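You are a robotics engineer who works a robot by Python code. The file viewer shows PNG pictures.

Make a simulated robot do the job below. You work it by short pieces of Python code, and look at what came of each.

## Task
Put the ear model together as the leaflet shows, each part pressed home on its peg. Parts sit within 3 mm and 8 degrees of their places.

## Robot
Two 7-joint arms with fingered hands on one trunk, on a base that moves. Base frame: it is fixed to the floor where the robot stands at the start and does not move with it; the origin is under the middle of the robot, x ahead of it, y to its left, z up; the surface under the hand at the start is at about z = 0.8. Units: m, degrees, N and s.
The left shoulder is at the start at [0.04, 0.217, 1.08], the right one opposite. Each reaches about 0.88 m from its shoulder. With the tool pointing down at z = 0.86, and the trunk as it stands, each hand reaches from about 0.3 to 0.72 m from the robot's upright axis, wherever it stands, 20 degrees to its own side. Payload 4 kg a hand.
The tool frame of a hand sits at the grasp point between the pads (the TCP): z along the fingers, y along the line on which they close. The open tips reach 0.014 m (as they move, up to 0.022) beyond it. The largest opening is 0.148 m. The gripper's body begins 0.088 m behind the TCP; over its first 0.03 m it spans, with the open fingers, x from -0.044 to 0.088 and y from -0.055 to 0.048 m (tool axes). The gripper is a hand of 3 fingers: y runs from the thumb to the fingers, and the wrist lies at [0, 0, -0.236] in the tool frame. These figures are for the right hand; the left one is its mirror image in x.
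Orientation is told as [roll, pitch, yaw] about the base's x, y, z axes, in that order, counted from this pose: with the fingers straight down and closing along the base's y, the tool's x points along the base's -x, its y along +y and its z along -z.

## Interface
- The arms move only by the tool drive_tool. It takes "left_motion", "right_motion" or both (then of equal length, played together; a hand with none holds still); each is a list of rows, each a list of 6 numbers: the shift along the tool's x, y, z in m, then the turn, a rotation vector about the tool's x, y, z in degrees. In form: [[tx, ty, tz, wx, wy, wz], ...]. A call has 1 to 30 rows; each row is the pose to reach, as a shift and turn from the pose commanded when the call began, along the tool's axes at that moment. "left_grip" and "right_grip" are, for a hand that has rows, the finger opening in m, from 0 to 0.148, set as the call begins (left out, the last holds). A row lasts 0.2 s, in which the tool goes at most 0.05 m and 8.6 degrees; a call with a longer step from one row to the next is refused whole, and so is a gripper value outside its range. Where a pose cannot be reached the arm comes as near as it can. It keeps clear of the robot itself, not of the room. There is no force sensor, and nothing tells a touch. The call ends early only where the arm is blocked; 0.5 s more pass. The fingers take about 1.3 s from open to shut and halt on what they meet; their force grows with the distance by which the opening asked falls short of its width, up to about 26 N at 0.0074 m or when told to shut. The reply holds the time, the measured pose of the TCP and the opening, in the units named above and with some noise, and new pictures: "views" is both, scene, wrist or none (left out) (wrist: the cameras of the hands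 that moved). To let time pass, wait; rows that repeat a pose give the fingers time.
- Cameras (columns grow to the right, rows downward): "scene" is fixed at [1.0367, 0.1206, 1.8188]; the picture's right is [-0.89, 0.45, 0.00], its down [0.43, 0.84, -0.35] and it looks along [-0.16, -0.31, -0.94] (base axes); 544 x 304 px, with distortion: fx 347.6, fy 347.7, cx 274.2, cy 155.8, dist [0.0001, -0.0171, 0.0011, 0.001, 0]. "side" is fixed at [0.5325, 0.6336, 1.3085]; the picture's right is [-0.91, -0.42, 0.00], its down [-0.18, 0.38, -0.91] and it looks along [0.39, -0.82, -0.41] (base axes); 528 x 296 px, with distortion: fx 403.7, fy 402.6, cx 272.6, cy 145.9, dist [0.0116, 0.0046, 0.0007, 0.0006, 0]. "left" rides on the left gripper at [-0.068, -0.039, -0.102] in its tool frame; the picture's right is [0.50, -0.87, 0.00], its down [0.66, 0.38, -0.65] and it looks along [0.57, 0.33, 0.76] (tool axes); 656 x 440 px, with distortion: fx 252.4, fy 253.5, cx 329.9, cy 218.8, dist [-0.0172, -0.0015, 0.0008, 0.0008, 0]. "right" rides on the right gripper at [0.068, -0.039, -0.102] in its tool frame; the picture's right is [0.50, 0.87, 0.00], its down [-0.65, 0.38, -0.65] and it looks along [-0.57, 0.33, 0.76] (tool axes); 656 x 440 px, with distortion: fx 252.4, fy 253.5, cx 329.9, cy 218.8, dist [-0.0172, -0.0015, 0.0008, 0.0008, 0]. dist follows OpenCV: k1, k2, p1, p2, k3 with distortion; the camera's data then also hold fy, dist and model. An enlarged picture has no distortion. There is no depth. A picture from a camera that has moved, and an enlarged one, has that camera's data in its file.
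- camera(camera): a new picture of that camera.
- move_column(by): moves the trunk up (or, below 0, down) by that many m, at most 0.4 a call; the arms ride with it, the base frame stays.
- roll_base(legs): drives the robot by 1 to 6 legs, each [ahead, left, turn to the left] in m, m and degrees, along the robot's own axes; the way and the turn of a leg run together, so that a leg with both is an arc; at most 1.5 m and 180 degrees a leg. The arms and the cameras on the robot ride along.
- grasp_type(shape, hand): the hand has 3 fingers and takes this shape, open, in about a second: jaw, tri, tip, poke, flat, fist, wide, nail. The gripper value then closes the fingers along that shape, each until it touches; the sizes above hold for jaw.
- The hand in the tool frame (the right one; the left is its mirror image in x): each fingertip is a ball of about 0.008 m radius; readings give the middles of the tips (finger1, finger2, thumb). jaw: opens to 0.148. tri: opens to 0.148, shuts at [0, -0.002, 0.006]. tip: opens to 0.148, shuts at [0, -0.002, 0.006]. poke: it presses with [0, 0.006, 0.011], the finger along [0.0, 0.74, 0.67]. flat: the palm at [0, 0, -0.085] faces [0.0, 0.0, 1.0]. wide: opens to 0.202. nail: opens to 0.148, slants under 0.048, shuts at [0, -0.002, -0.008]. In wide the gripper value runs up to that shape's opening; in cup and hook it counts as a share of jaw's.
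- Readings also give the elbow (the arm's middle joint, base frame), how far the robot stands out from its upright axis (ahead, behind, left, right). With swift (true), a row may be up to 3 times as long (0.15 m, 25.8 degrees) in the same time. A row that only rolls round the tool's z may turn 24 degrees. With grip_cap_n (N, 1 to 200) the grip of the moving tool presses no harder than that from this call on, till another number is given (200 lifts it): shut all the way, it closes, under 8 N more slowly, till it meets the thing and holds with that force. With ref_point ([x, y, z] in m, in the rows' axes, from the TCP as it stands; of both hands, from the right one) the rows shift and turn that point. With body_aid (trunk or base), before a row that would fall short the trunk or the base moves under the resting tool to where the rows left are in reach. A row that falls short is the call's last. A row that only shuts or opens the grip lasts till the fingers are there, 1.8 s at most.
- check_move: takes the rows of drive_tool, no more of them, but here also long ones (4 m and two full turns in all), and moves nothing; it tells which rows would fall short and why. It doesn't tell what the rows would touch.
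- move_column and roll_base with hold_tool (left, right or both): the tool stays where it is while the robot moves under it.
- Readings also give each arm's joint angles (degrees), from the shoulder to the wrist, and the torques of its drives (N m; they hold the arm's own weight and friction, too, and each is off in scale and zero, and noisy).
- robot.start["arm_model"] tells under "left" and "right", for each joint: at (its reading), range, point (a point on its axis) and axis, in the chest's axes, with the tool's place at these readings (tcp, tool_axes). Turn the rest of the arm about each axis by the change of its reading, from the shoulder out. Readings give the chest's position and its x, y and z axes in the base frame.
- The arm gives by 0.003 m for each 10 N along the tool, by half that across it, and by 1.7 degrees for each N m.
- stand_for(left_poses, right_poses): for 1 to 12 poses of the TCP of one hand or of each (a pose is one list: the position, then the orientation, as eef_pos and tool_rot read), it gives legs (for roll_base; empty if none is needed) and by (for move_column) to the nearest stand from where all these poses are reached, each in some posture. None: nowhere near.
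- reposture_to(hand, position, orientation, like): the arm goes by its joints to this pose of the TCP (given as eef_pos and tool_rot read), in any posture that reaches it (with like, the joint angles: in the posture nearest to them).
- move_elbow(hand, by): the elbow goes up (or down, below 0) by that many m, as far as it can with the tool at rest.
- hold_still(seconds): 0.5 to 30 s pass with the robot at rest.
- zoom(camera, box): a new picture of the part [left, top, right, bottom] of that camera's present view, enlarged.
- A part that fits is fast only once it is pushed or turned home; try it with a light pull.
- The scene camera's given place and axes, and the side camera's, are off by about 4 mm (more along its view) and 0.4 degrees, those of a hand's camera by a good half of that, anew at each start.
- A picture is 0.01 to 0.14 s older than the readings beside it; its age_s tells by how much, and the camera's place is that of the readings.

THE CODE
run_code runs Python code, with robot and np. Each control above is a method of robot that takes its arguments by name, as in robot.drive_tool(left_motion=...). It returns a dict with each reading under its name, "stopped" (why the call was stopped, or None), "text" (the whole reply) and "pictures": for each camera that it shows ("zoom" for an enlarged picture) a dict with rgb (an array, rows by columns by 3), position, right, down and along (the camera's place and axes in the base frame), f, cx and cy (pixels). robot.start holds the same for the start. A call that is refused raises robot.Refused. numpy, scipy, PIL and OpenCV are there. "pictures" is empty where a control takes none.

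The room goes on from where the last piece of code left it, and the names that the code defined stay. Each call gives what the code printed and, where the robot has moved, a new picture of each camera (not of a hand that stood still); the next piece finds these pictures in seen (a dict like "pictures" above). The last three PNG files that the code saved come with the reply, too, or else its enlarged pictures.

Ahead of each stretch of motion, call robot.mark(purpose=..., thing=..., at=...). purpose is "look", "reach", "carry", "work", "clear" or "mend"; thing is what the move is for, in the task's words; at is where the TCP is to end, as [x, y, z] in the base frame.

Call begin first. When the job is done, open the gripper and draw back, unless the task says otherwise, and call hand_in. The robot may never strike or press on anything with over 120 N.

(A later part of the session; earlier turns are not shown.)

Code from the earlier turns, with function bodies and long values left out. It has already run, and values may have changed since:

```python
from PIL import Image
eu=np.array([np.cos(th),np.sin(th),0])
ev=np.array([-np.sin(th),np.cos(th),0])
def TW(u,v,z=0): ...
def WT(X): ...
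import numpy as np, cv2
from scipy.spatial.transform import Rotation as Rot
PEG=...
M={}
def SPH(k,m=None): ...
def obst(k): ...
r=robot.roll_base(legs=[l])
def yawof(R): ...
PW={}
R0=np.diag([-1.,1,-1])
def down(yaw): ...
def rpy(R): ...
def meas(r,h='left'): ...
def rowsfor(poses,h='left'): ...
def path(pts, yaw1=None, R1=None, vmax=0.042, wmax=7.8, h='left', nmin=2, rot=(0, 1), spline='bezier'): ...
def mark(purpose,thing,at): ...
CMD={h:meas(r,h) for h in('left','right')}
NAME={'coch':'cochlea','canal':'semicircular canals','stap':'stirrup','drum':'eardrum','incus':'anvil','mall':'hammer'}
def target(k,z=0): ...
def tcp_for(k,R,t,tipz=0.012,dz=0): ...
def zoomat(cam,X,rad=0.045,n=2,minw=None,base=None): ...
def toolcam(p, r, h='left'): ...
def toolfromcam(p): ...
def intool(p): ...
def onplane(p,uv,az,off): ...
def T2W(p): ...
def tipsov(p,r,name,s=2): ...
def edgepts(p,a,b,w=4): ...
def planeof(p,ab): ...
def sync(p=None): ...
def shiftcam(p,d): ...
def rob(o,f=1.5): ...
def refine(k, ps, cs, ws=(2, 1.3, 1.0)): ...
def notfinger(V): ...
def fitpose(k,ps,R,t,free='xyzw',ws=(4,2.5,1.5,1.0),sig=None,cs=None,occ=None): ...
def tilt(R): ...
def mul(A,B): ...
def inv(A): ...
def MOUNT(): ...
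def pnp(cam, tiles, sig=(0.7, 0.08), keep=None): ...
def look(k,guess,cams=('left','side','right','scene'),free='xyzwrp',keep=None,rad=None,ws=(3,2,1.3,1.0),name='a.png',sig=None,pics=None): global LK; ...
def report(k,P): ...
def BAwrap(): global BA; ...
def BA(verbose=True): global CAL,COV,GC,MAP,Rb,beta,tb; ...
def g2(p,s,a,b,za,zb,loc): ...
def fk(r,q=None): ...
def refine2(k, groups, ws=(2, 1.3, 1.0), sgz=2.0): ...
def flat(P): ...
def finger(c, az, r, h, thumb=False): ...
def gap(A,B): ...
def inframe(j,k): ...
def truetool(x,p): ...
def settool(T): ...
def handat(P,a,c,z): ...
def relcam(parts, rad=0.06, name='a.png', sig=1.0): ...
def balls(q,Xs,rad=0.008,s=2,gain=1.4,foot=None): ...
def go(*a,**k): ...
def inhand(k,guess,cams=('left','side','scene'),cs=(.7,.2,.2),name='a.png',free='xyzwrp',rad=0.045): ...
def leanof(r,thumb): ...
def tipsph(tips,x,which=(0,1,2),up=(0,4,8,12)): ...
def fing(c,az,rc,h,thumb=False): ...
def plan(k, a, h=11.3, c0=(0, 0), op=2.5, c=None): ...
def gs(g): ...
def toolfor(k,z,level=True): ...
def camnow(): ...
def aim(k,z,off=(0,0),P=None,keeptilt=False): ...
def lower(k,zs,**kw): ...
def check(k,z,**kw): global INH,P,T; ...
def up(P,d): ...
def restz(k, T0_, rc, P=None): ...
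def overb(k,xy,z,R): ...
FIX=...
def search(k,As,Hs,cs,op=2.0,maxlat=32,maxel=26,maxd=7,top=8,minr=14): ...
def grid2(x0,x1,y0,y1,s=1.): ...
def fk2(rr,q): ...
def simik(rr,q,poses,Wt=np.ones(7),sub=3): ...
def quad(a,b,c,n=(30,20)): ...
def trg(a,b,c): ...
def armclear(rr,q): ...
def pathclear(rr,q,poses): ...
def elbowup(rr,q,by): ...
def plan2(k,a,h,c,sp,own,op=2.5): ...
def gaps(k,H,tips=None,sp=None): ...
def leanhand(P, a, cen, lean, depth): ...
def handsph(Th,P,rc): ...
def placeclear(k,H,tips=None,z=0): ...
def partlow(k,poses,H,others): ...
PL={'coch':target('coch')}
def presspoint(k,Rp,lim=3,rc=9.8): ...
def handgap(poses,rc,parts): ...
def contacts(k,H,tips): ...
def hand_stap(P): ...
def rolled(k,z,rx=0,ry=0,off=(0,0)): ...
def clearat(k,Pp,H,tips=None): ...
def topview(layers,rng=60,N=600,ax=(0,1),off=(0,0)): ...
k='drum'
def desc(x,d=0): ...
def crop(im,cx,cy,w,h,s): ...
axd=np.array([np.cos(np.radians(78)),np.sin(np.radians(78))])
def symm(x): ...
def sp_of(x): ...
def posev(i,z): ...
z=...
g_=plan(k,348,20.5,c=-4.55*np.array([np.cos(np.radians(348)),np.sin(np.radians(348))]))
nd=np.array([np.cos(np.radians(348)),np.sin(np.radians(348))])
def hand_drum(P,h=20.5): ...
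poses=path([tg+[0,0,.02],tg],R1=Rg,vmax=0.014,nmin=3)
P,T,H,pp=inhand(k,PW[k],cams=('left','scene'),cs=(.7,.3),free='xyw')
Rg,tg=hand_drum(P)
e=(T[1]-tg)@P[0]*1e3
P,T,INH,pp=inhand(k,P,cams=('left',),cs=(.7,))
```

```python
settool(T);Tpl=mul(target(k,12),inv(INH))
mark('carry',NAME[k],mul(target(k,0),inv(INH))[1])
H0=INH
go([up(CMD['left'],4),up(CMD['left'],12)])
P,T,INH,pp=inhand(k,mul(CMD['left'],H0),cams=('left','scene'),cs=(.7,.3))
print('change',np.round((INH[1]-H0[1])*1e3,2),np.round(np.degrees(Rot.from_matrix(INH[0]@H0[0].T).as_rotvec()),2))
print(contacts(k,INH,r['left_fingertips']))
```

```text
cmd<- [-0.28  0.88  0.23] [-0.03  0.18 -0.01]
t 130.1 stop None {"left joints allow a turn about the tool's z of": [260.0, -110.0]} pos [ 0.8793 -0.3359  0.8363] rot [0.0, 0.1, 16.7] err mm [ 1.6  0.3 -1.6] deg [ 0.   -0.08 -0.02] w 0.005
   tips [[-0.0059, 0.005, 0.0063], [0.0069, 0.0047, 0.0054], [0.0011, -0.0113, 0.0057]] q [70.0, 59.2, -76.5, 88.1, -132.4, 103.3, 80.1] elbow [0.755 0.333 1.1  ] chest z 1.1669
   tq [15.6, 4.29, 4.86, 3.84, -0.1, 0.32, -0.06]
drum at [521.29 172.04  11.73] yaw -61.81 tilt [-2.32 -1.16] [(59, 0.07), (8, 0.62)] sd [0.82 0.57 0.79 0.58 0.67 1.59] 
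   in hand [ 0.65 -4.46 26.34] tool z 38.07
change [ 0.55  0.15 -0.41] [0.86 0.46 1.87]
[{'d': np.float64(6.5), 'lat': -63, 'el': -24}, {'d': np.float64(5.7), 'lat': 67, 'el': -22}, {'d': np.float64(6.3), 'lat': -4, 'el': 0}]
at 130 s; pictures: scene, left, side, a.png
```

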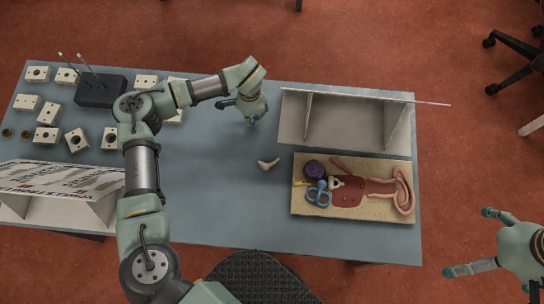

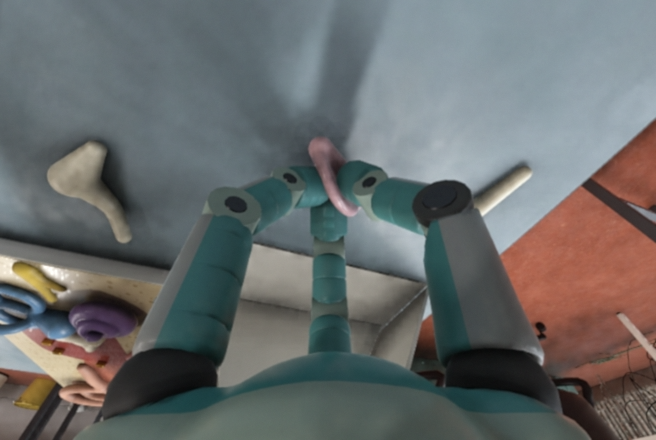

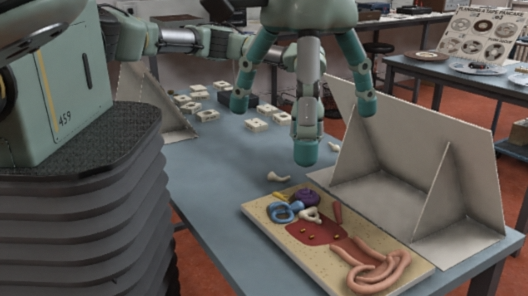

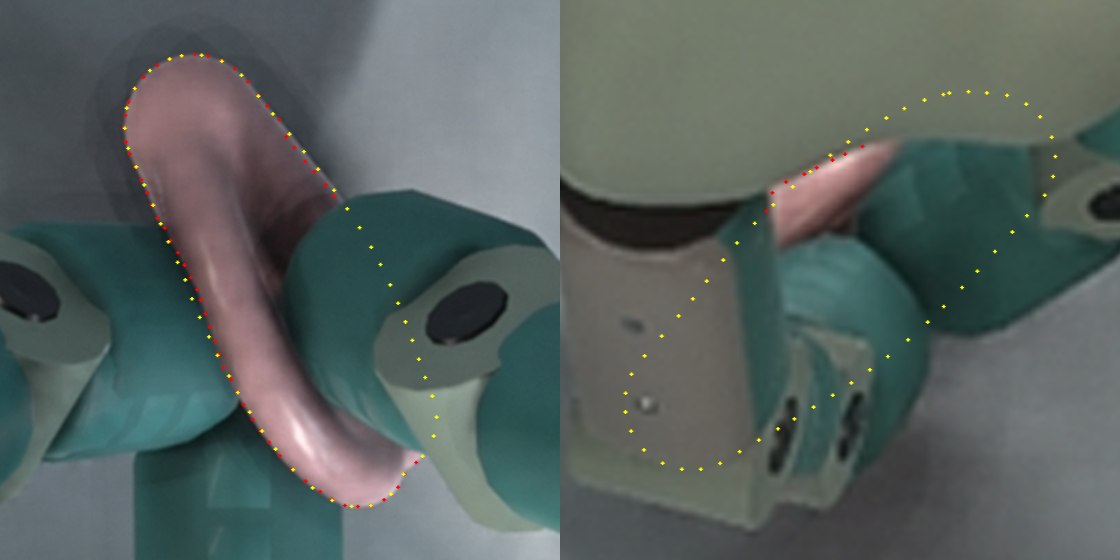

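```python
settool(T);Tpl=mul(target(k,14),inv(INH));t0=CMD['left'][1];t1=Tpl[1]
print(np.round(WT(t0),3),np.round(WT(t1),3),yawof(Tpl[0]@R0),clearat(k,target(k),INH))
poses=path([t0+[0,0,.05],TW(0.57,0.36,0.895),TW(0.48,0.40,0.90),t1+[0,0,.06]+0.03*eu,t1+[0,0,.04],t1],R1=Tpl[0],rot=(0.05,0.9))
print(len(poses));print(np.round([[*WT(p_[1]),yawof(p_[0]@R0)] for p_ in poses],3))
oth=dict(PL,incus=PW['incus'])
partlow(k,poses,INH,oth)
pathclear(r,r['left_joint angles'],poses)
print(robot.check_move(left_motion=rowsfor(poses))['text'])
```

```text
cmd<- [-0.02  0.57 -0.96] [0.04 0.   0.05]
[0.518 0.175 0.837] [0.168 0.364 0.86 ] 47.254902379640946 [(7.7, 9.4), (13.3, 10.5), (27.9, 9.4)]
15
[[ 0.519  0.177  0.845 16.769]
 [ 0.522  0.195  0.861 17.253]
 [ 0.523  0.233  0.875 20.099]
 [ 0.514  0.272  0.884 22.945]
 [ 0.493  0.306  0.891 25.791]
 [ 0.461  0.331  0.896 28.638]
 [ 0.424  0.348  0.899 31.486]
 [ 0.385  0.358  0.902 34.333]
 [ 0.345  0.364  0.903 37.18 ]
 [ 0.304  0.367  0.903 40.027]
 [ 0.263  0.368  0.901 42.873]
 [ 0.223  0.367  0.897 45.719]
 [ 0.184  0.365  0.886 47.255]
 [ 0.168  0.364  0.868 47.255]
 [ 0.168  0.364  0.86  47.255]]
   least gaps {'coch': 35.0, 'canal': 34.1, 'stap': 38.5, 'incus': 48.7, 'table': 16.7}
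   clearance mm {'upper': 66, 'elbow': 69, 'fore': 45, 'wrist': 30, 'cam': 139, 'fingers': 42} end q [  73.   11.  -75.   77. -149.  116.  138.] elbow [0.457 0.357 1.069]
every row is in reach
left fingertips at the last pose, as now bent (base frame): [[0.685, 0.019, 0.852], [0.676, 0.01, 0.853], [0.694, 0.003, 0.851]]
at 130 s; pictures: scene, side
```

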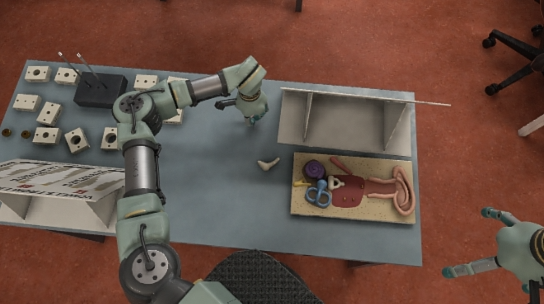

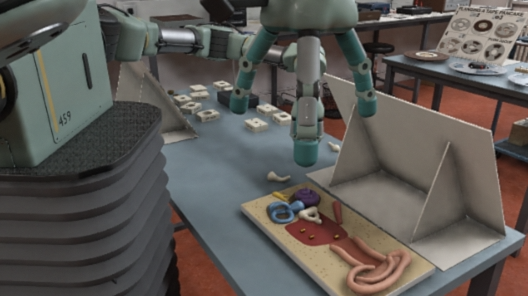

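```python
go(poses)
H0=INH
P,Cm=look(k,mul(camnow(),INH));T=mul(Cm,inv(MOUNT()));INH=mul(inv(T),P)
print('change',np.round((INH[1]-H0[1])*1e3,2),np.round(np.degrees(Rot.from_matrix(INH[0]@H0[0].T).as_rotvec()),2))
print(contacts(k,INH,r['left_fingertips']))
```

```text
t 134.5 stop None {"left joints allow a turn about the tool's z of": [330.0, -40.0]} pos [0.6827 0.0105 0.8586] rot [2.5, 0.2, 47.0] err mm [-1.6 -1.9 -1.1] deg [ 0.22 -0.37 -0.25] w 0.005
   tips [[-0.0073, 0.0039, 0.0066], [0.0069, 0.0047, 0.0054], [-0.0001, -0.0124, 0.0075]] q [73.8, 11.6, -76.2, 77.6, -146.3, 115.0, 139.6] elbow [0.462 0.353 1.072] chest z 1.1693
   tq [21.22, 0.48, 4.51, 5.32, -0.06, 0.3, -0.02]
   pnp left [24, 12, 14] [-0.42 -1.15 -0.18  0.02  0.05  0.06] rms 0.46
   pnp side [90] [-0.03  0.01 -0.    0.   -0.    0.  ] rms 0.2
   pnp right [54] [ 1.25  0.1   0.61  0.06 -0.03 -0.03] rms 0.28
   pnp scene [82] [ 0.03  0.14  0.07  0.   -0.    0.  ] rms 0.27
drum off target (board mm) [ 0.45 -2.35 11.97] yaw -1.13 tilt [0.22 0.84]
    [(52, 0.09), (59, 0.09), (24, 0.06), (18, 0.13)] sd [0.18 0.16 0.17 0.47 0.37 0.63]
change [0.33 0.26 1.1 ] [-1.01  0.2   0.89]
[{'d': np.float64(5.2), 'lat': -73, 'el': -18}, {'d': np.float64(5.5), 'lat': 60, 'el': -19}, {'d': np.float64(7.3), 'lat': 4, 'el': 7}]
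at 135 s; pictures: scene, left, side, a.png
```

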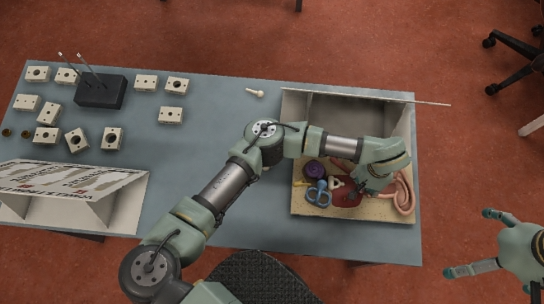

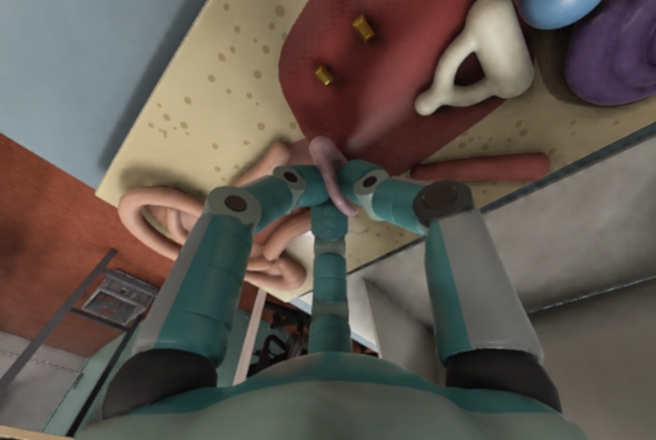

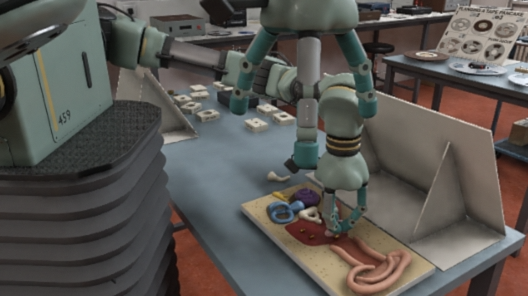

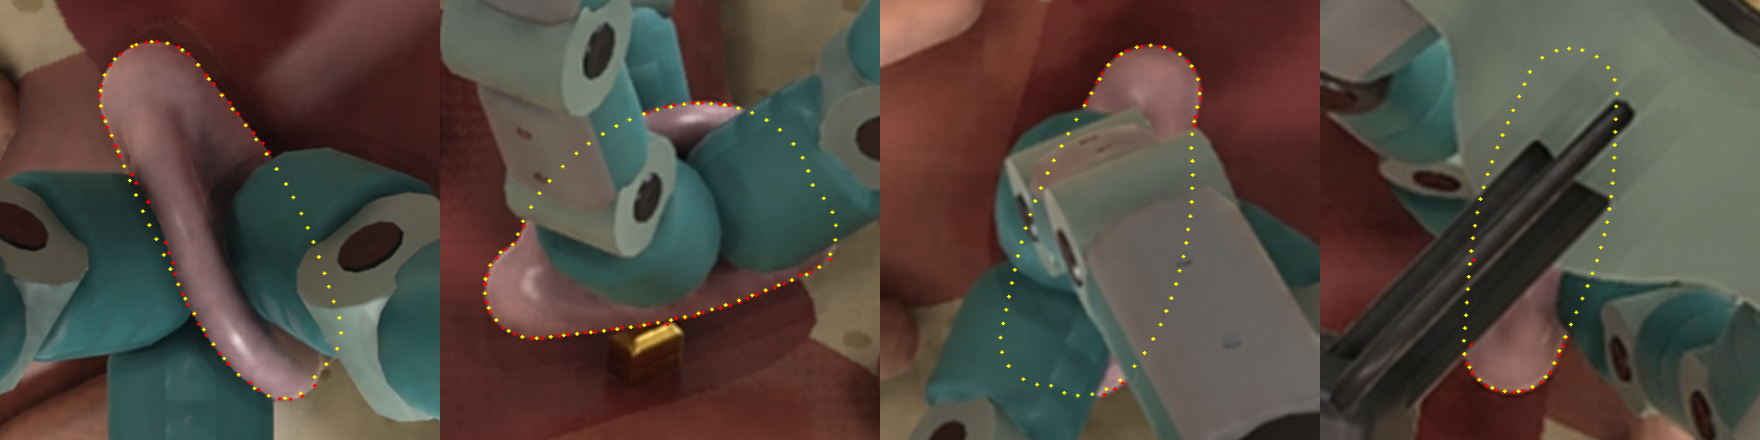

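```python
settool(T)
go(lower(k,[10,8,6.3,4.5,2.8,1.3,0]))
H1=check(k,0)
print(contacts(k,H1,r['left_fingertips']))
```

```text
cmd<- [-0.51 -2.24 -0.95] [ 0.11 -0.3  -0.25]
t 136.4 stop None {"left joints allow a turn about the tool's z of": [330.0, -40.0]} pos [0.6843 0.0126 0.8458] rot [1.3, 0.4, 48.0] err mm [ 0.  -0.  -0.9] deg [-0.23 -0.22 -0.14] w 0.005
   tips [[-0.0073, 0.0039, 0.0066], [0.0069, 0.0047, 0.0054], [-0.0001, -0.0124, 0.0075]] q [73.0, 10.7, -77.1, 76.6, -147.2, 114.8, 140.7] elbow [0.456 0.36  1.071] chest z 1.1693
   tq [19.16, 0.14, 4.06, 5.53, 0.2, 0.55, 0.04]
   pnp left [23, 12, 15] [-1.15  0.27  0.42 -0.01 -0.    0.07] rms 0.49
   pnp side [87] [-0.02  0.03  0.04  0.01 -0.   -0.  ] rms 0.27
   pnp right [51] [ 1.07  0.17  0.69  0.07 -0.01 -0.03] rms 0.32
   pnp scene [79] [ 0.02  0.13  0.08  0.   -0.    0.  ] rms 0.28
drum off target (board mm) [ 0.68 -0.15  0.18] yaw 0.12 tilt [-0.27 -0.2 ]
    [(53, 0.09), (55, 0.08), (22, 0.03), (13, 0.09)] sd [0.18 0.16 0.17 0.49 0.42 0.6 ]
   in hand [ 1.2  -4.26 27.27] change [ 0.22 -0.06 -0.17] tool-cmd (board) [ 0.55  0.21 -0.02] tool z 27.52
[{'d': np.float64(5.2), 'lat': -71, 'el': -19}, {'d': np.float64(5.6), 'lat': 61, 'el': -19}, {'d': np.float64(7.2), 'lat': 3, 'el': 6}]
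at 136 s; pictures: scene, left, side, a.png
```

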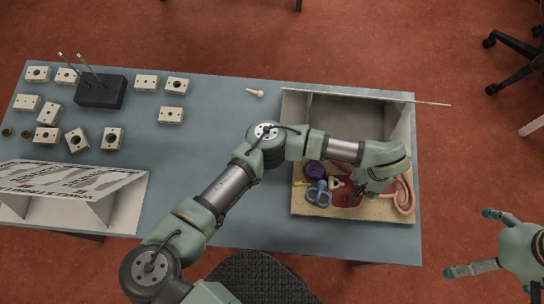

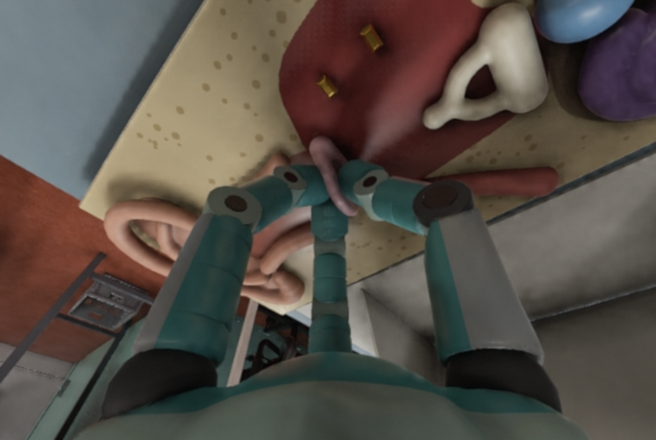

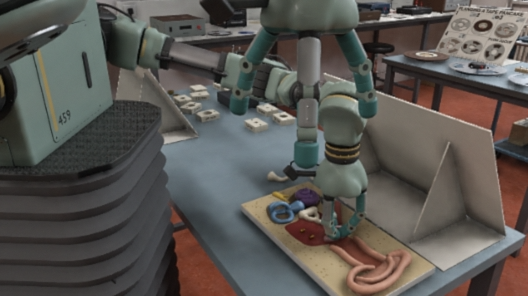

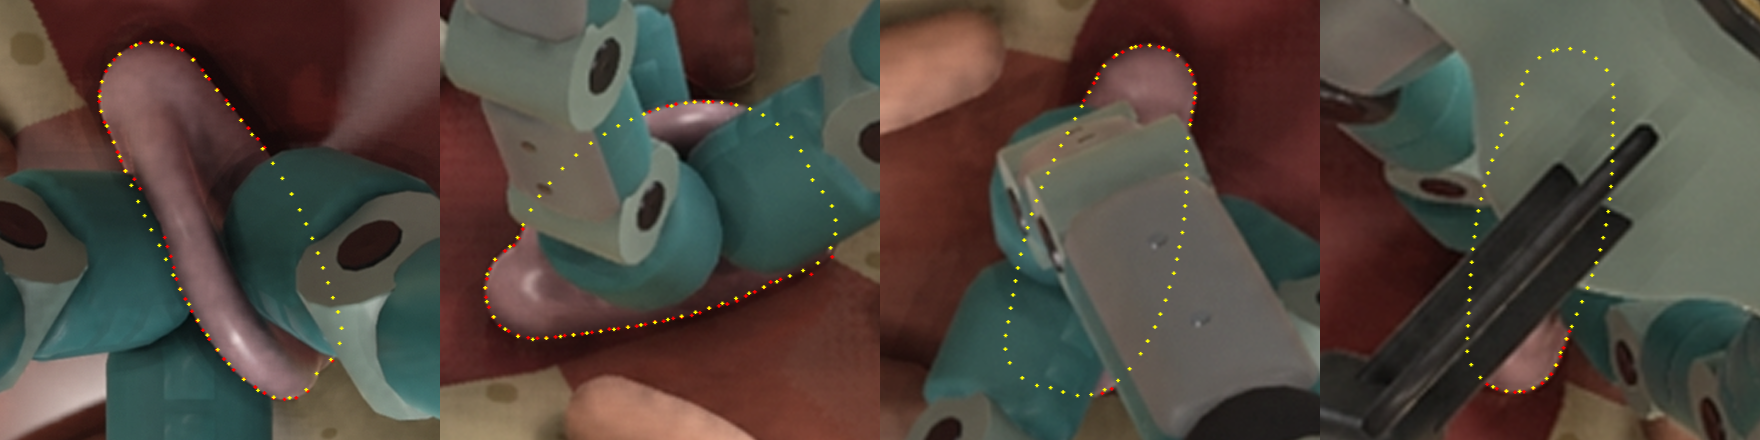

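```python
INH=H1;settool(T)
mark('work',NAME[k],aim(k,-1.5)[1])
go(lower(k,[-2.5,-5,-7.5,-9.3,-9.3]))
H1=check(k,0)
print(contacts(k,H1,r['left_fingertips']))
```

```text
cmd<- [ 0.58 -0.1  -0.02] [-0.35 -0.08 -0.14]
t 137.5 stop None {"left joints allow a turn about the tool's z of": [330.0, -40.0]} pos [0.6838 0.0131 0.8444] rot [2.0, 0.3, 48.1] err mm [-0.6  0.2  7.1] deg [0.33 0.28 0.22] w 0.0056
   tips [[-0.0071, 0.0037, 0.0055], [0.0075, 0.0039, 0.0048], [0.0001, -0.014, 0.0069]] q [72.5, 10.7, -76.6, 76.0, -147.1, 113.9, 140.5] elbow [0.457 0.357 1.068] chest z 1.1693
   tq [11.78, -0.95, 0.87, 3.86, 0.2, 0.03, -0.06]
   pnp left [22, 12, 12] [-0.52  0.18 -0.55  0.08  0.    0.12] rms 0.44
   pnp side [85] [-0.03  0.   -0.01  0.   -0.   -0.  ] rms 0.28
   pnp right [50] [ 1.03  1.14  1.37  0.06 -0.05  0.12] rms 0.27
   pnp scene [75] [ 0.04  0.12  0.1   0.   -0.    0.  ] rms 0.31
drum off target (board mm) [ 0.51 -0.4  -0.61] yaw 0.38 tilt [-0.02 -0.54]
    [(55, 0.08), (52, 0.06), (23, 0.05), (16, 0.1)] sd [0.18 0.17 0.17 0.49 0.45 0.57]
   in hand [ 1.09 -5.56 26.45] change [-0.11 -1.3  -0.82] tool-cmd (board) [-0.59 -0.29  7.95] tool z 26.02
[{'d': np.float64(5.8), 'lat': -73, 'el': -16}, {'d': np.float64(5.7), 'lat': 72, 'el': -18}, {'d': np.float64(7.3), 'lat': 1, 'el': 57}]
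at 138 s; pictures: scene, side, a.png
```

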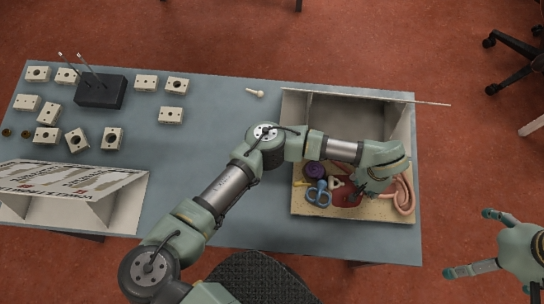

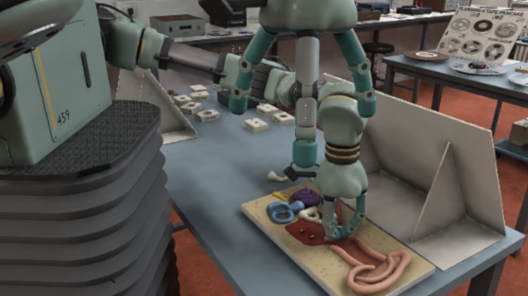

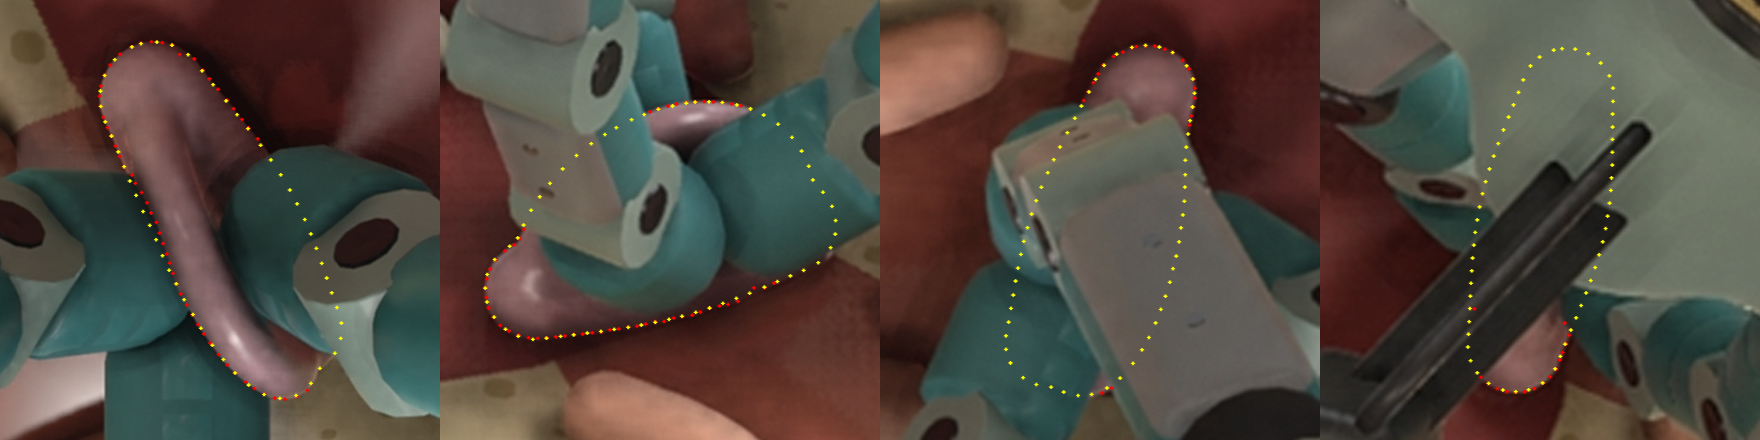

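```python
go(lower(k,[-4,0,3]))
H1=check(k,0)
print(contacts(k,H1,r['left_fingertips']))
```

```text
t 138.4 stop None {"left joints allow a turn about the tool's z of": [330.0, -40.0]} pos [0.6845 0.0127 0.8458] rot [1.7, 0.0, 48.1] err mm [ 0.1 -0.2 -3.8] deg [ 0.35 -0.14  0.22] w 0.0049
   tips [[-0.0054, 0.0043, 0.0059], [0.0075, 0.0039, 0.0048], [0.0006, -0.0124, 0.0066]] q [72.8, 10.9, -76.7, 76.7, -146.9, 114.5, 140.7] elbow [0.455 0.359 1.069] chest z 1.1692
   tq [22.68, -0.53, 5.49, 6.33, 0.43, 0.62, 0.07]
   pnp left [23, 12, 13] [-0.7   0.92 -0.16  0.06  0.07  0.1 ] rms 0.48
   pnp side [83] [-0.03 -0.02  0.    0.   -0.    0.  ] rms 0.21
   pnp right [48] [ 0.28  0.14  1.94  0.   -0.07 -0.04] rms 0.27
   pnp scene [80] [ 0.03  0.14  0.06  0.   -0.    0.01] rms 0.27
drum off target (board mm) [ 0.47 -0.38 -0.64] yaw 0.22 tilt [ 0.12 -0.29]
    [(51, 0.09), (56, 0.08), (21, 0.04), (15, 0.09)] sd [0.18 0.16 0.17 0.49 0.39 0.66]
   in hand [ 1.5  -4.64 27.54] change [ 0.3  -0.38  0.27] tool-cmd (board) [ 0.23 -0.12 -3.34] tool z 27.03
[{'d': np.float64(5.6), 'lat': -55, 'el': -19}, {'d': np.float64(4.8), 'lat': 66, 'el': -15}, {'d': np.float64(6.8), 'lat': -1, 'el': -29}]
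at 138 s; pictures: scene, side, a.png
```

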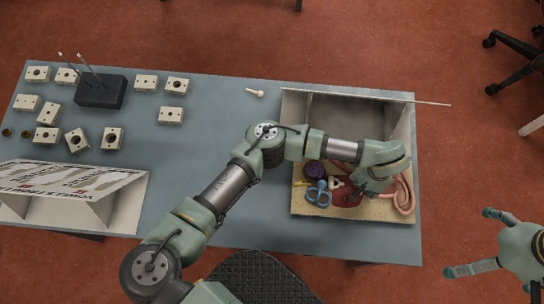

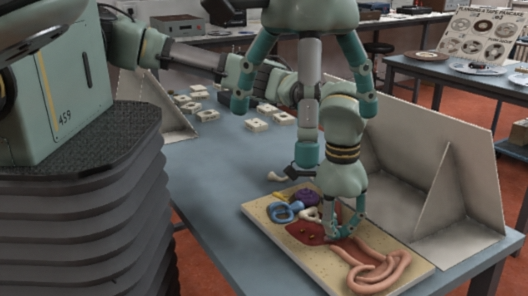

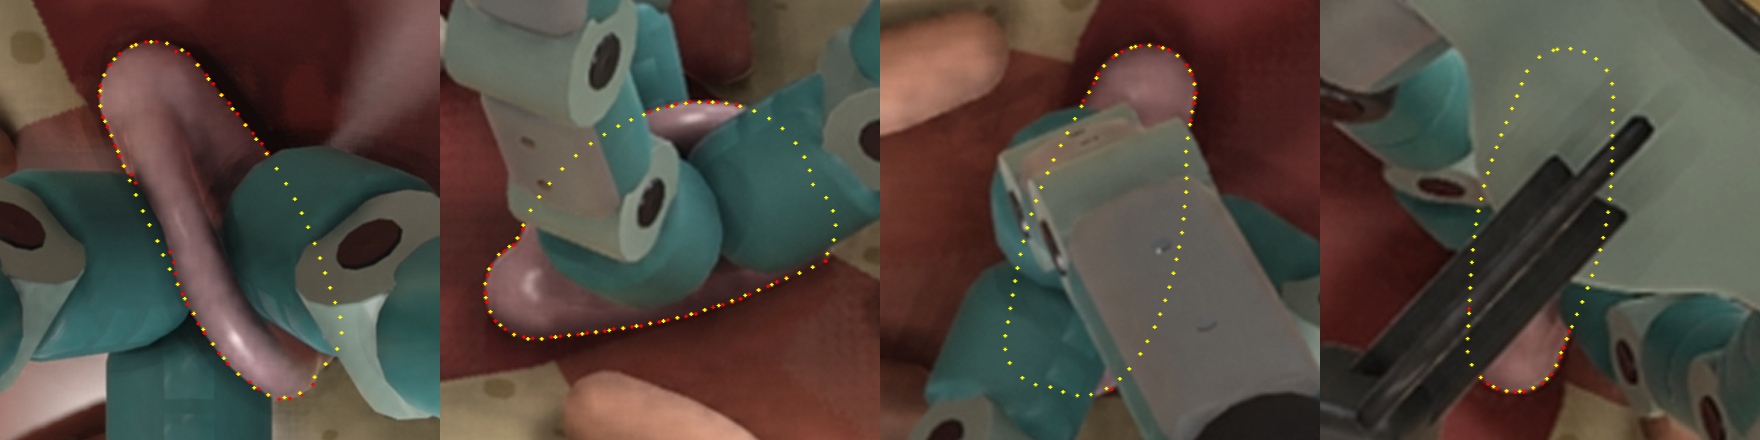

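```python
PL['drum']=P
k2='incus';print(M[k2]);s=SPH(k2)
Image.fromarray(np.hstack([topview([(obst(k2),(90,90,90,60)),(s,(255,0,0,40))]),topview([(obst('mall'),(90,90,90,60)),(SPH('mall'),(255,0,0,40))])])).save('b.png')
for a in range(0,120,4):
    seen_=[]
    for c0 in((0,0),(5,0),(-5,0),(0,6),(0,-6)):
        g_=plan(k2,a,11.,c0)
        if g_ and not any(np.linalg.norm(g_['c']-c)<.5 for c in seen_):
            seen_.append(g_['c']);print(a,np.round(g_['c'],1),round(g_['r'][0],1),'lat',g_['lat'],'el',g_['el'],'cl',g_['cl'],g_['cl2'])
print(M['mall'])
```

```text
[{'kind': 'l', 'c': array([[ 0.2606,  0.3687,  7.5541, 11.7724],
       [25.1902, 12.3201,  3.3757,  4.8806]]), 'n': 24}, {'kind': 's', 'c': array([[  1.0236,  -3.2128,   7.7363,   9.0889],
       [  1.553 , -20.7929,   4.2037,   6.1834],
       [  2.6699, -32.3041,   7.1317,   5.02  ],
       [  4.8065, -44.4914,  15.913 ,   4.4729]]), 'n': 34}]
0 [ 1.2 -3.6] 23.2 lat [-47, 4, -46] el [22, 10, 29] cl [6.7, 9.6, 12.7] [4.6, 10.5, 12.2]
4 [ 0.6 -5.2] 23.9 lat [-51, 8, -57] el [22, 10, 28] cl [6.6, 6.8, 10.4] [4.5, 7.5, 9.6]
8 [-0.6 -7.7] 24.4 lat [-55, 17, -68] el [20, 10, 22] cl [7.5, 2.9, 7.7] [5.4, 3.5, 6.9]
12 [ -2.2 -11.6] 24.0 lat [-58, 30, -67] el [17, 10, 15] cl [10.1, -1.9, 5.2] [7.8, -1.8, 4.6]
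20 [  1.8 -40.7] 15.1 lat [-12, 43, -17] el [3, 22, 0] cl [-6.2, 7.3, -1.5] [-6.7, 9.7, 0.6]
24 [  2.4 -41.4] 14.9 lat [-15, 38, -13] el [3, 17, 0] cl [-6.1, 6.2, -1.7] [-6.5, 8.6, 0.4]
28 [  2.9 -41.9] 14.7 lat [-17, 36, -9] el [3, 15, 0] cl [-5.9, 5.3, -1.8] [-6.2, 7.7, 0.3]
32 [  3.4 -42.2] 14.6 lat [-24, 33, -6] el [6, 12, 0] cl [-5.6, 4.6, -2.0] [-5.8, 6.9, 0.2]
36 [  3.9 -42.4] 14.6 lat [-25, 29, -3] el [6, 9, 0] cl [-5.2, 4.0, -2.1] [-5.3, 6.3, 0.0]
40 [11. -8.] 31.9 lat [-39, 13, 86] el [37, 10, 0] cl [-2.7, -3.7, -7.6] [-3.7, -4.8, -7.9]
40 [10.1  5.9] 24.8 lat [27, -26, 67] el [37, 10, 25] cl [5.6, 6.4, 5.8] [4.8, 5.7, 3.8]
44 [8.6 5.5] 24.5 lat [40, -22, 64] el [37, 10, 25] cl [8.4, 3.7, 5.9] [7.7, 2.9, 3.9]
48 [6.9 4.5] 24.3 lat [41, -16, 59] el [33, 10, 25] cl [11.0, 0.8, 5.7] [10.4, -0.1, 3.6]
52 [5.6 3.7] 23.8 lat [41, -12, 56] el [30, 10, 25] cl [13.6, -1.4, 5.8] [13.0, -2.5, 3.7]
56 [4.4 3. ] 23.1 lat [40, -9, 54] el [27, 10, 25] cl [16.0, -2.9, 6.2] [15.6, -4.3, 4.1]
60 [3.5 2.4] 22.5 lat [37, -6, 47] el [24, 10, 23] cl [18.3, -3.8, 6.6] [18.0, -5.3, 4.6]
64 [2.7 2. ] 21.9 lat [34, -4, 41] el [22, 10, 22] cl [20.5, -4.1, 7.3] [20.2, -5.5, 5.3]
68 [2.1 1.6] 21.3 lat [30, -3, 41] el [19, 10, 22] cl [22.5, -4.0, 8.0] [22.4, -5.5, 6.0]
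72 [1.6 1.3] 20.8 lat [25, -2, 35] el [17, 10, 20] cl [24.4, -3.8, 8.7] [24.4, -5.3, 6.8]
76 [1.1 1.1] 20.4 lat [20, -1, 28] el [16, 10, 18] cl [24.7, -3.6, 9.6] [26.3, -5.0, 7.7]
80 [0.7 0.9] 20.0 lat [19, -1, 29] el [15, 10, 18] cl [23.1, -3.1, 10.5] [24.9, -4.3, 8.7]
84 [0.6 0.7] 19.8 lat [16, 0, -12] el [14, 10, 13] cl [21.7, -2.2, 11.3] [23.4, -3.3, 9.4]
88 [0.7 0.4] 19.8 lat [12, 1, -16] el [13, 10, 14] cl [20.6, -1.1, 11.3] [22.2, -1.9, 9.4]
92 [1.  0.1] 19.9 lat [8, 2, -19] el [12, 10, 15] cl [19.6, 0.2, 11.4] [21.1, -0.4, 9.5]
96 [ 1.4 -0. ] 20.0 lat [4, 3, -22] el [12, 10, 16] cl [18.7, 1.7, 11.6] [20.1, 1.3, 9.8]
100 [ 1.8 -0.2] 20.2 lat [-1, 4, -28] el [11, 10, 17] cl [17.9, 3.3, 10.5] [19.2, 3.1, 8.8]
104 [ 1.9 -0.5] 20.6 lat [-4, -28, -32] el [10, 20, 18] cl [16.7, 4.8, 9.5] [17.9, 4.9, 7.7]
108 [ 1.8 -1. ] 21.2 lat [-3, -30, -32] el [10, 22, 18] cl [15.3, 6.5, 8.5] [16.4, 6.8, 6.6]
112 [ 1.7 -1.7] 21.8 lat [-2, -37, -36] el [10, 25, 19] cl [13.7, 8.3, 7.7] [14.7, 8.9, 5.7]
116 [ 1.5 -2.5] 22.5 lat [0, -43, -41] el [10, 27, 20] cl [11.8, 10.4, 7.0] [12.7, 11.2, 4.9]
[{'kind': 'l', 'c': array([[-0.0298, -0.2205,  7.4688, 11.9588]]), 'n': 1}, {'kind': 's', 'c': array([[ -0.719 ,  -3.7777,   5.6562,   7.1099],
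       [ -5.1446, -26.661 ,   4.2171,   5.6294],
       [ -8.9125, -48.9674,   3.5503,   4.4788]]), 'n': 37}]
at 138 s; pictures: b.png
```

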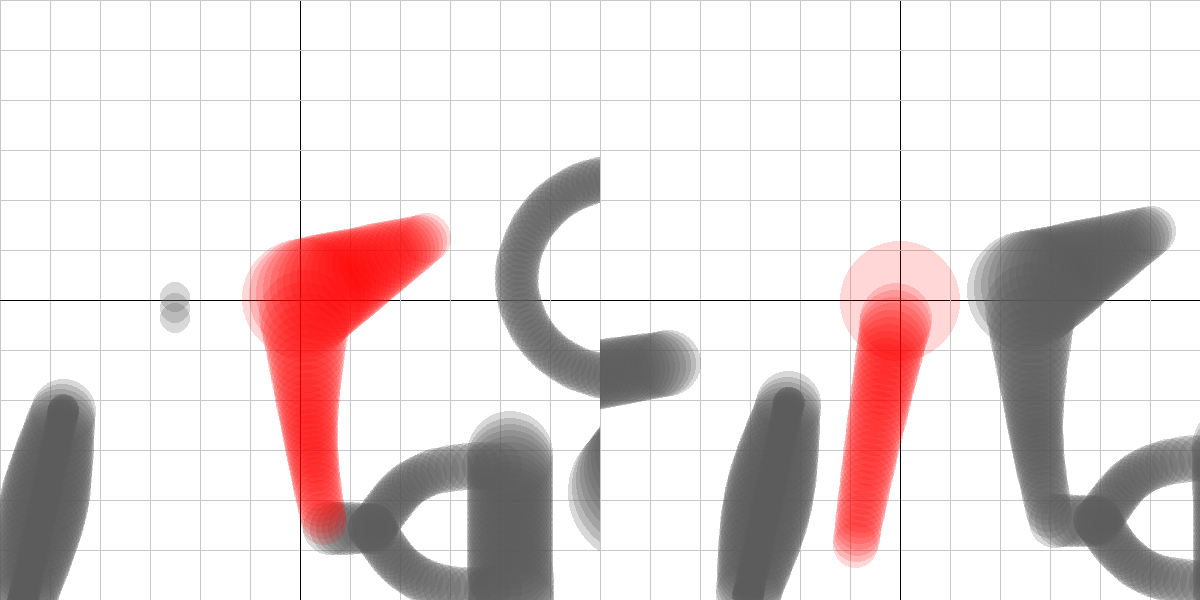

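```python
k='incus';g=plan(k,334,11.,(1,0));print(g)
def hand_inc(P): return leanhand(P,334,(*g['c'],10.9),0,0)
Rg,tg=hand_inc(PW[k]);t0=CMD['left'][1];t1=tg+[0,0,.032]
print(np.round(WT(t0),3),np.round(WT(t1),3),yawof(Rg@R0),yawof(CMD['left'][0]@R0))
poses=[CMD['left'],up(CMD['left'],8)]+path([t0+[0,0,.055],t0+[0,0,.045]+0.02*eu,(t0+t1)/2+[0,0,.03]+.02*ev,t1+[0,0,.06],t1],R1=Rg,rot=(0.1,0.92))[1:]
print(len(poses));print(np.round([[*WT(p_[1]),yawof(p_[0]@R0)] for p_ in poses],3))
handgap(poses,11+10.9,dict(PL,incus=PW['incus']))
print([round(gap(np.vstack(handsph(Th,target('drum'),21.9)),FIX-[*PEG['drum'],0,0]),1) for Th in poses[:4]])
pathclear(r,r['left_joint angles'],poses)
print(robot.check_move(left_motion=rowsfor(poses))['text'])
```

```text
{'k': 'incus', 'a': 334, 'h': 11.0, 'c': array([1.155 , 0.0427]), 'r': [np.float64(19.912070932485978), np.float64(19.91207093454957), np.float64(19.912070935631977)], 'lat': [-23, 4, 2], 'el': [16, 12, 10], 'cl': [12.3, 19.2, 1.0], 'cl2': [10.4, 20.6, 0.5]}
[0.167 0.364 0.85 ] [0.462 0.324 0.848] -26.467201098491593 47.87855710125735
16
[[  0.167   0.364   0.85   47.879]
 [  0.167   0.364   0.858  47.879]
 [  0.17    0.364   0.871  47.879]
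 [  0.191   0.364   0.887  43.993]
 [  0.217   0.362   0.89   36.797]
 [  0.244   0.36    0.891  29.6  ]
 [  0.271   0.357   0.891  22.403]
 [  0.298   0.354   0.89   15.207]
 [  0.325   0.351   0.889   8.01 ]
 [  0.351   0.347   0.888   0.814]
 [  0.378   0.342   0.886  -6.382]
 [  0.404   0.337   0.884 -13.577]
 [  0.43    0.332   0.878 -20.771]
 [  0.454   0.327   0.867 -26.467]
 [  0.462   0.325   0.853 -26.467]
 [  0.462   0.324   0.848 -26.467]]
   hand gaps {'coch': 28.3, 'canal': 34.0, 'stap': 28.4, 'drum': 2.9, 'incus': 19.5}
[4.6, 11.8, 25.2, 47.5]
   clearance mm {'upper': 87, 'elbow': 65, 'fore': 72, 'wrist': 71, 'cam': 119, 'fingers': 77} end q [  76.   58.  -89.  119. -133.  101.   71.] elbow [0.74  0.323 1.118]
every row is in reach
left fingertips at the last pose, as now bent (base frame): [[0.92, -0.177, 0.841], [0.908, -0.171, 0.842], [0.907, -0.189, 0.84]]
at 138 s; pictures: scene, side
```

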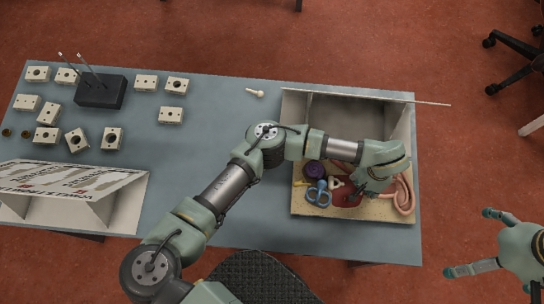

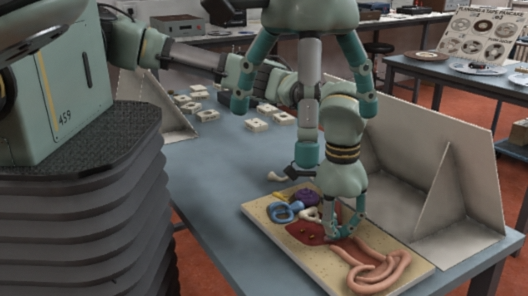

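```python
Tu=up(CMD['left'],24)
mark('clear',NAME['drum'],Tu[1])
go([CMD['left'],up(CMD['left'],9),Tu],grip=0.022)
P,Cm=look('drum',target('drum'));T=mul(Cm,inv(MOUNT()));settool(T);PL['drum']=P
t0=CMD['left'][1]
poses=path([t0+[0,0,.02]+0.01*eu,(t0+t1)/2+[0,0,.025]+.02*ev,t1+[0,0,.06],t1],R1=Rg,rot=(0.03,0.92))
print(len(poses));print(np.round([[*WT(p_[1]),yawof(p_[0]@R0)] for p_ in poses],3))
handgap(poses,17+10.9,dict(PL,incus=PW['incus']))
pathclear(r,r['left_joint angles'],poses)
```

```text
t 140.3 stop None {"left joints allow a turn about the tool's z of": [330.0, -40.0]} pos [0.6838 0.0128 0.8727] rot [1.9, 0.1, 47.9] err mm [-0.6 -0.1 -0.9] deg [0.41 0.07 0.02] w 0.0219
   tips [[-0.0154, 0.0092, 0.0058], [0.0163, 0.0085, 0.0056], [0.0003, -0.019, 0.0066]] q [75.6, 11.2, -76.5, 77.8, -145.6, 116.9, 140.4] elbow [0.457 0.353 1.085] chest z 1.1689
   tq [21.18, 0.2, 4.63, 4.81, -0.02, 0.31, -0.08]
   pnp left [23, 13, 8] [ 0.84  0.47 -0.08 -0.09  0.08  0.02] rms 0.41
   pnp side [89] [-0.04  0.01  0.01  0.   -0.   -0.  ] rms 0.26
   pnp right [56] [ 0.74  0.2   0.17  0.03 -0.02  0.03] rms 0.31
   pnp scene [89] [ 0.01  0.16  0.02  0.   -0.    0.01] rms 0.25
drum off target (board mm) [ 0.6  -0.6  -0.76] yaw 0.66 tilt [-0.22 -0.55]
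    [(65, 0.04), (76, 0.07), (56, 0.07), (26, 0.09)] sd [0.1  0.12 0.15 0.21 0.3  0.38]
   cmd<- [ 0.13 -0.31  0.22] [0.3  0.16 0.09]
14
[[  0.172   0.364   0.877  47.967]
 [  0.187   0.364   0.882  44.708]
 [  0.214   0.362   0.886  37.498]
 [  0.242   0.36    0.888  30.287]
 [  0.269   0.358   0.889  23.076]
 [  0.296   0.355   0.89   15.865]
 [  0.323   0.351   0.89    8.654]
 [  0.351   0.347   0.89    1.443]
 [  0.378   0.342   0.889  -5.767]
 [  0.404   0.337   0.886 -12.976]
 [  0.431   0.332   0.88  -20.183]
 [  0.454   0.326   0.868 -26.467]
 [  0.462   0.325   0.854 -26.467]
 [  0.462   0.324   0.848 -26.467]]
   hand gaps {'coch': 26.9, 'canal': 31.1, 'stap': 37.7, 'drum': 22.0, 'incus': 22.9}
   clearance mm {'upper': 88, 'elbow': 65, 'fore': 72, 'wrist': 71, 'cam': 119, 'fingers': 78} end q [  76.   57.  -89.  118. -133.  101.   71.] elbow [0.74  0.323 1.118]
at 140 s; pictures: scene, left, side, a.png
```

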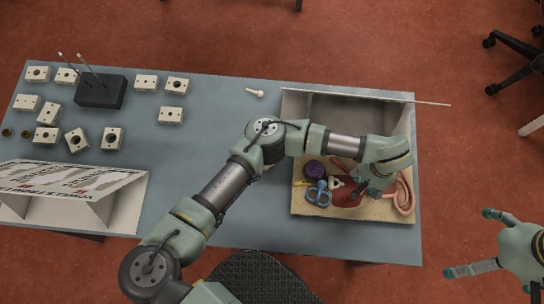

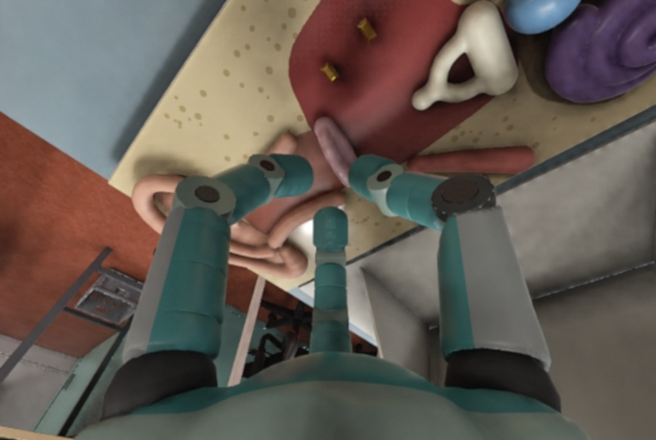

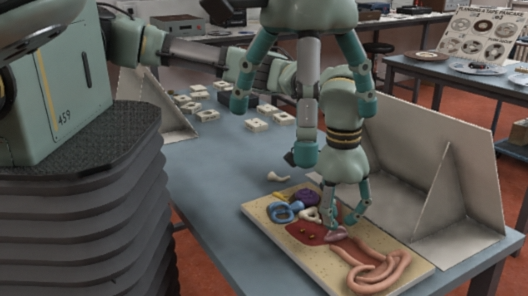

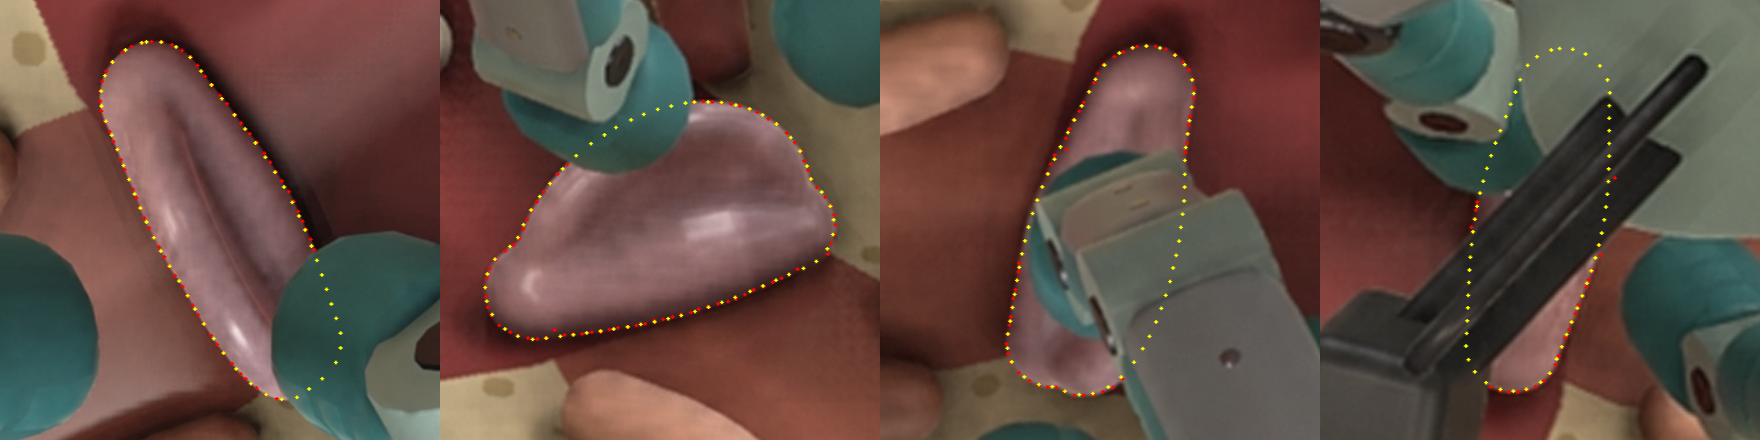

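```python
mark('reach',NAME[k],tg)
go(poses,grip=0.034)
P,T,H,pp=inhand(k,PW[k],free='xyw')
print('moved',np.round((P[1]-PW[k][1])*1e3,2),yawof(P[0])-yawof(PW[k][0]))
```

```text
t 144.2 stop None {"left joints allow a turn about the tool's z of": [260.0, -120.0]} pos [ 0.9127 -0.1765  0.8471] rot [0.0, -0.1, -26.4] err mm [ 1.6  3.6 -1. ] deg [-0.04 -0.09  0.07] w 0.0338
   tips [[-0.0207, 0.0116, 0.006], [0.0206, 0.0127, 0.0057], [0.0004, -0.0243, 0.0062]] q [76.6, 57.5, -89.2, 119.6, -133.4, 102.0, 72.2] elbow [0.739 0.323 1.12 ] chest z 1.1691
   tq [13.32, 2.3, 4.68, 4.65, -0.2, 0.29, 0.02]
incus at [461.74 325.09   0.  ] yaw -90.5 tilt [0. 0.] [(96, 0.04), (82, 0.15), (31, 0.13)] sd [0.18 0.2  0.21] 
   in hand [ 0.4  -1.79 49.49] tool z 49.49
moved [-0.16 -0.19  0.  ] -0.03586336437108173
at 144 s; pictures: scene, left, side, a.png
```

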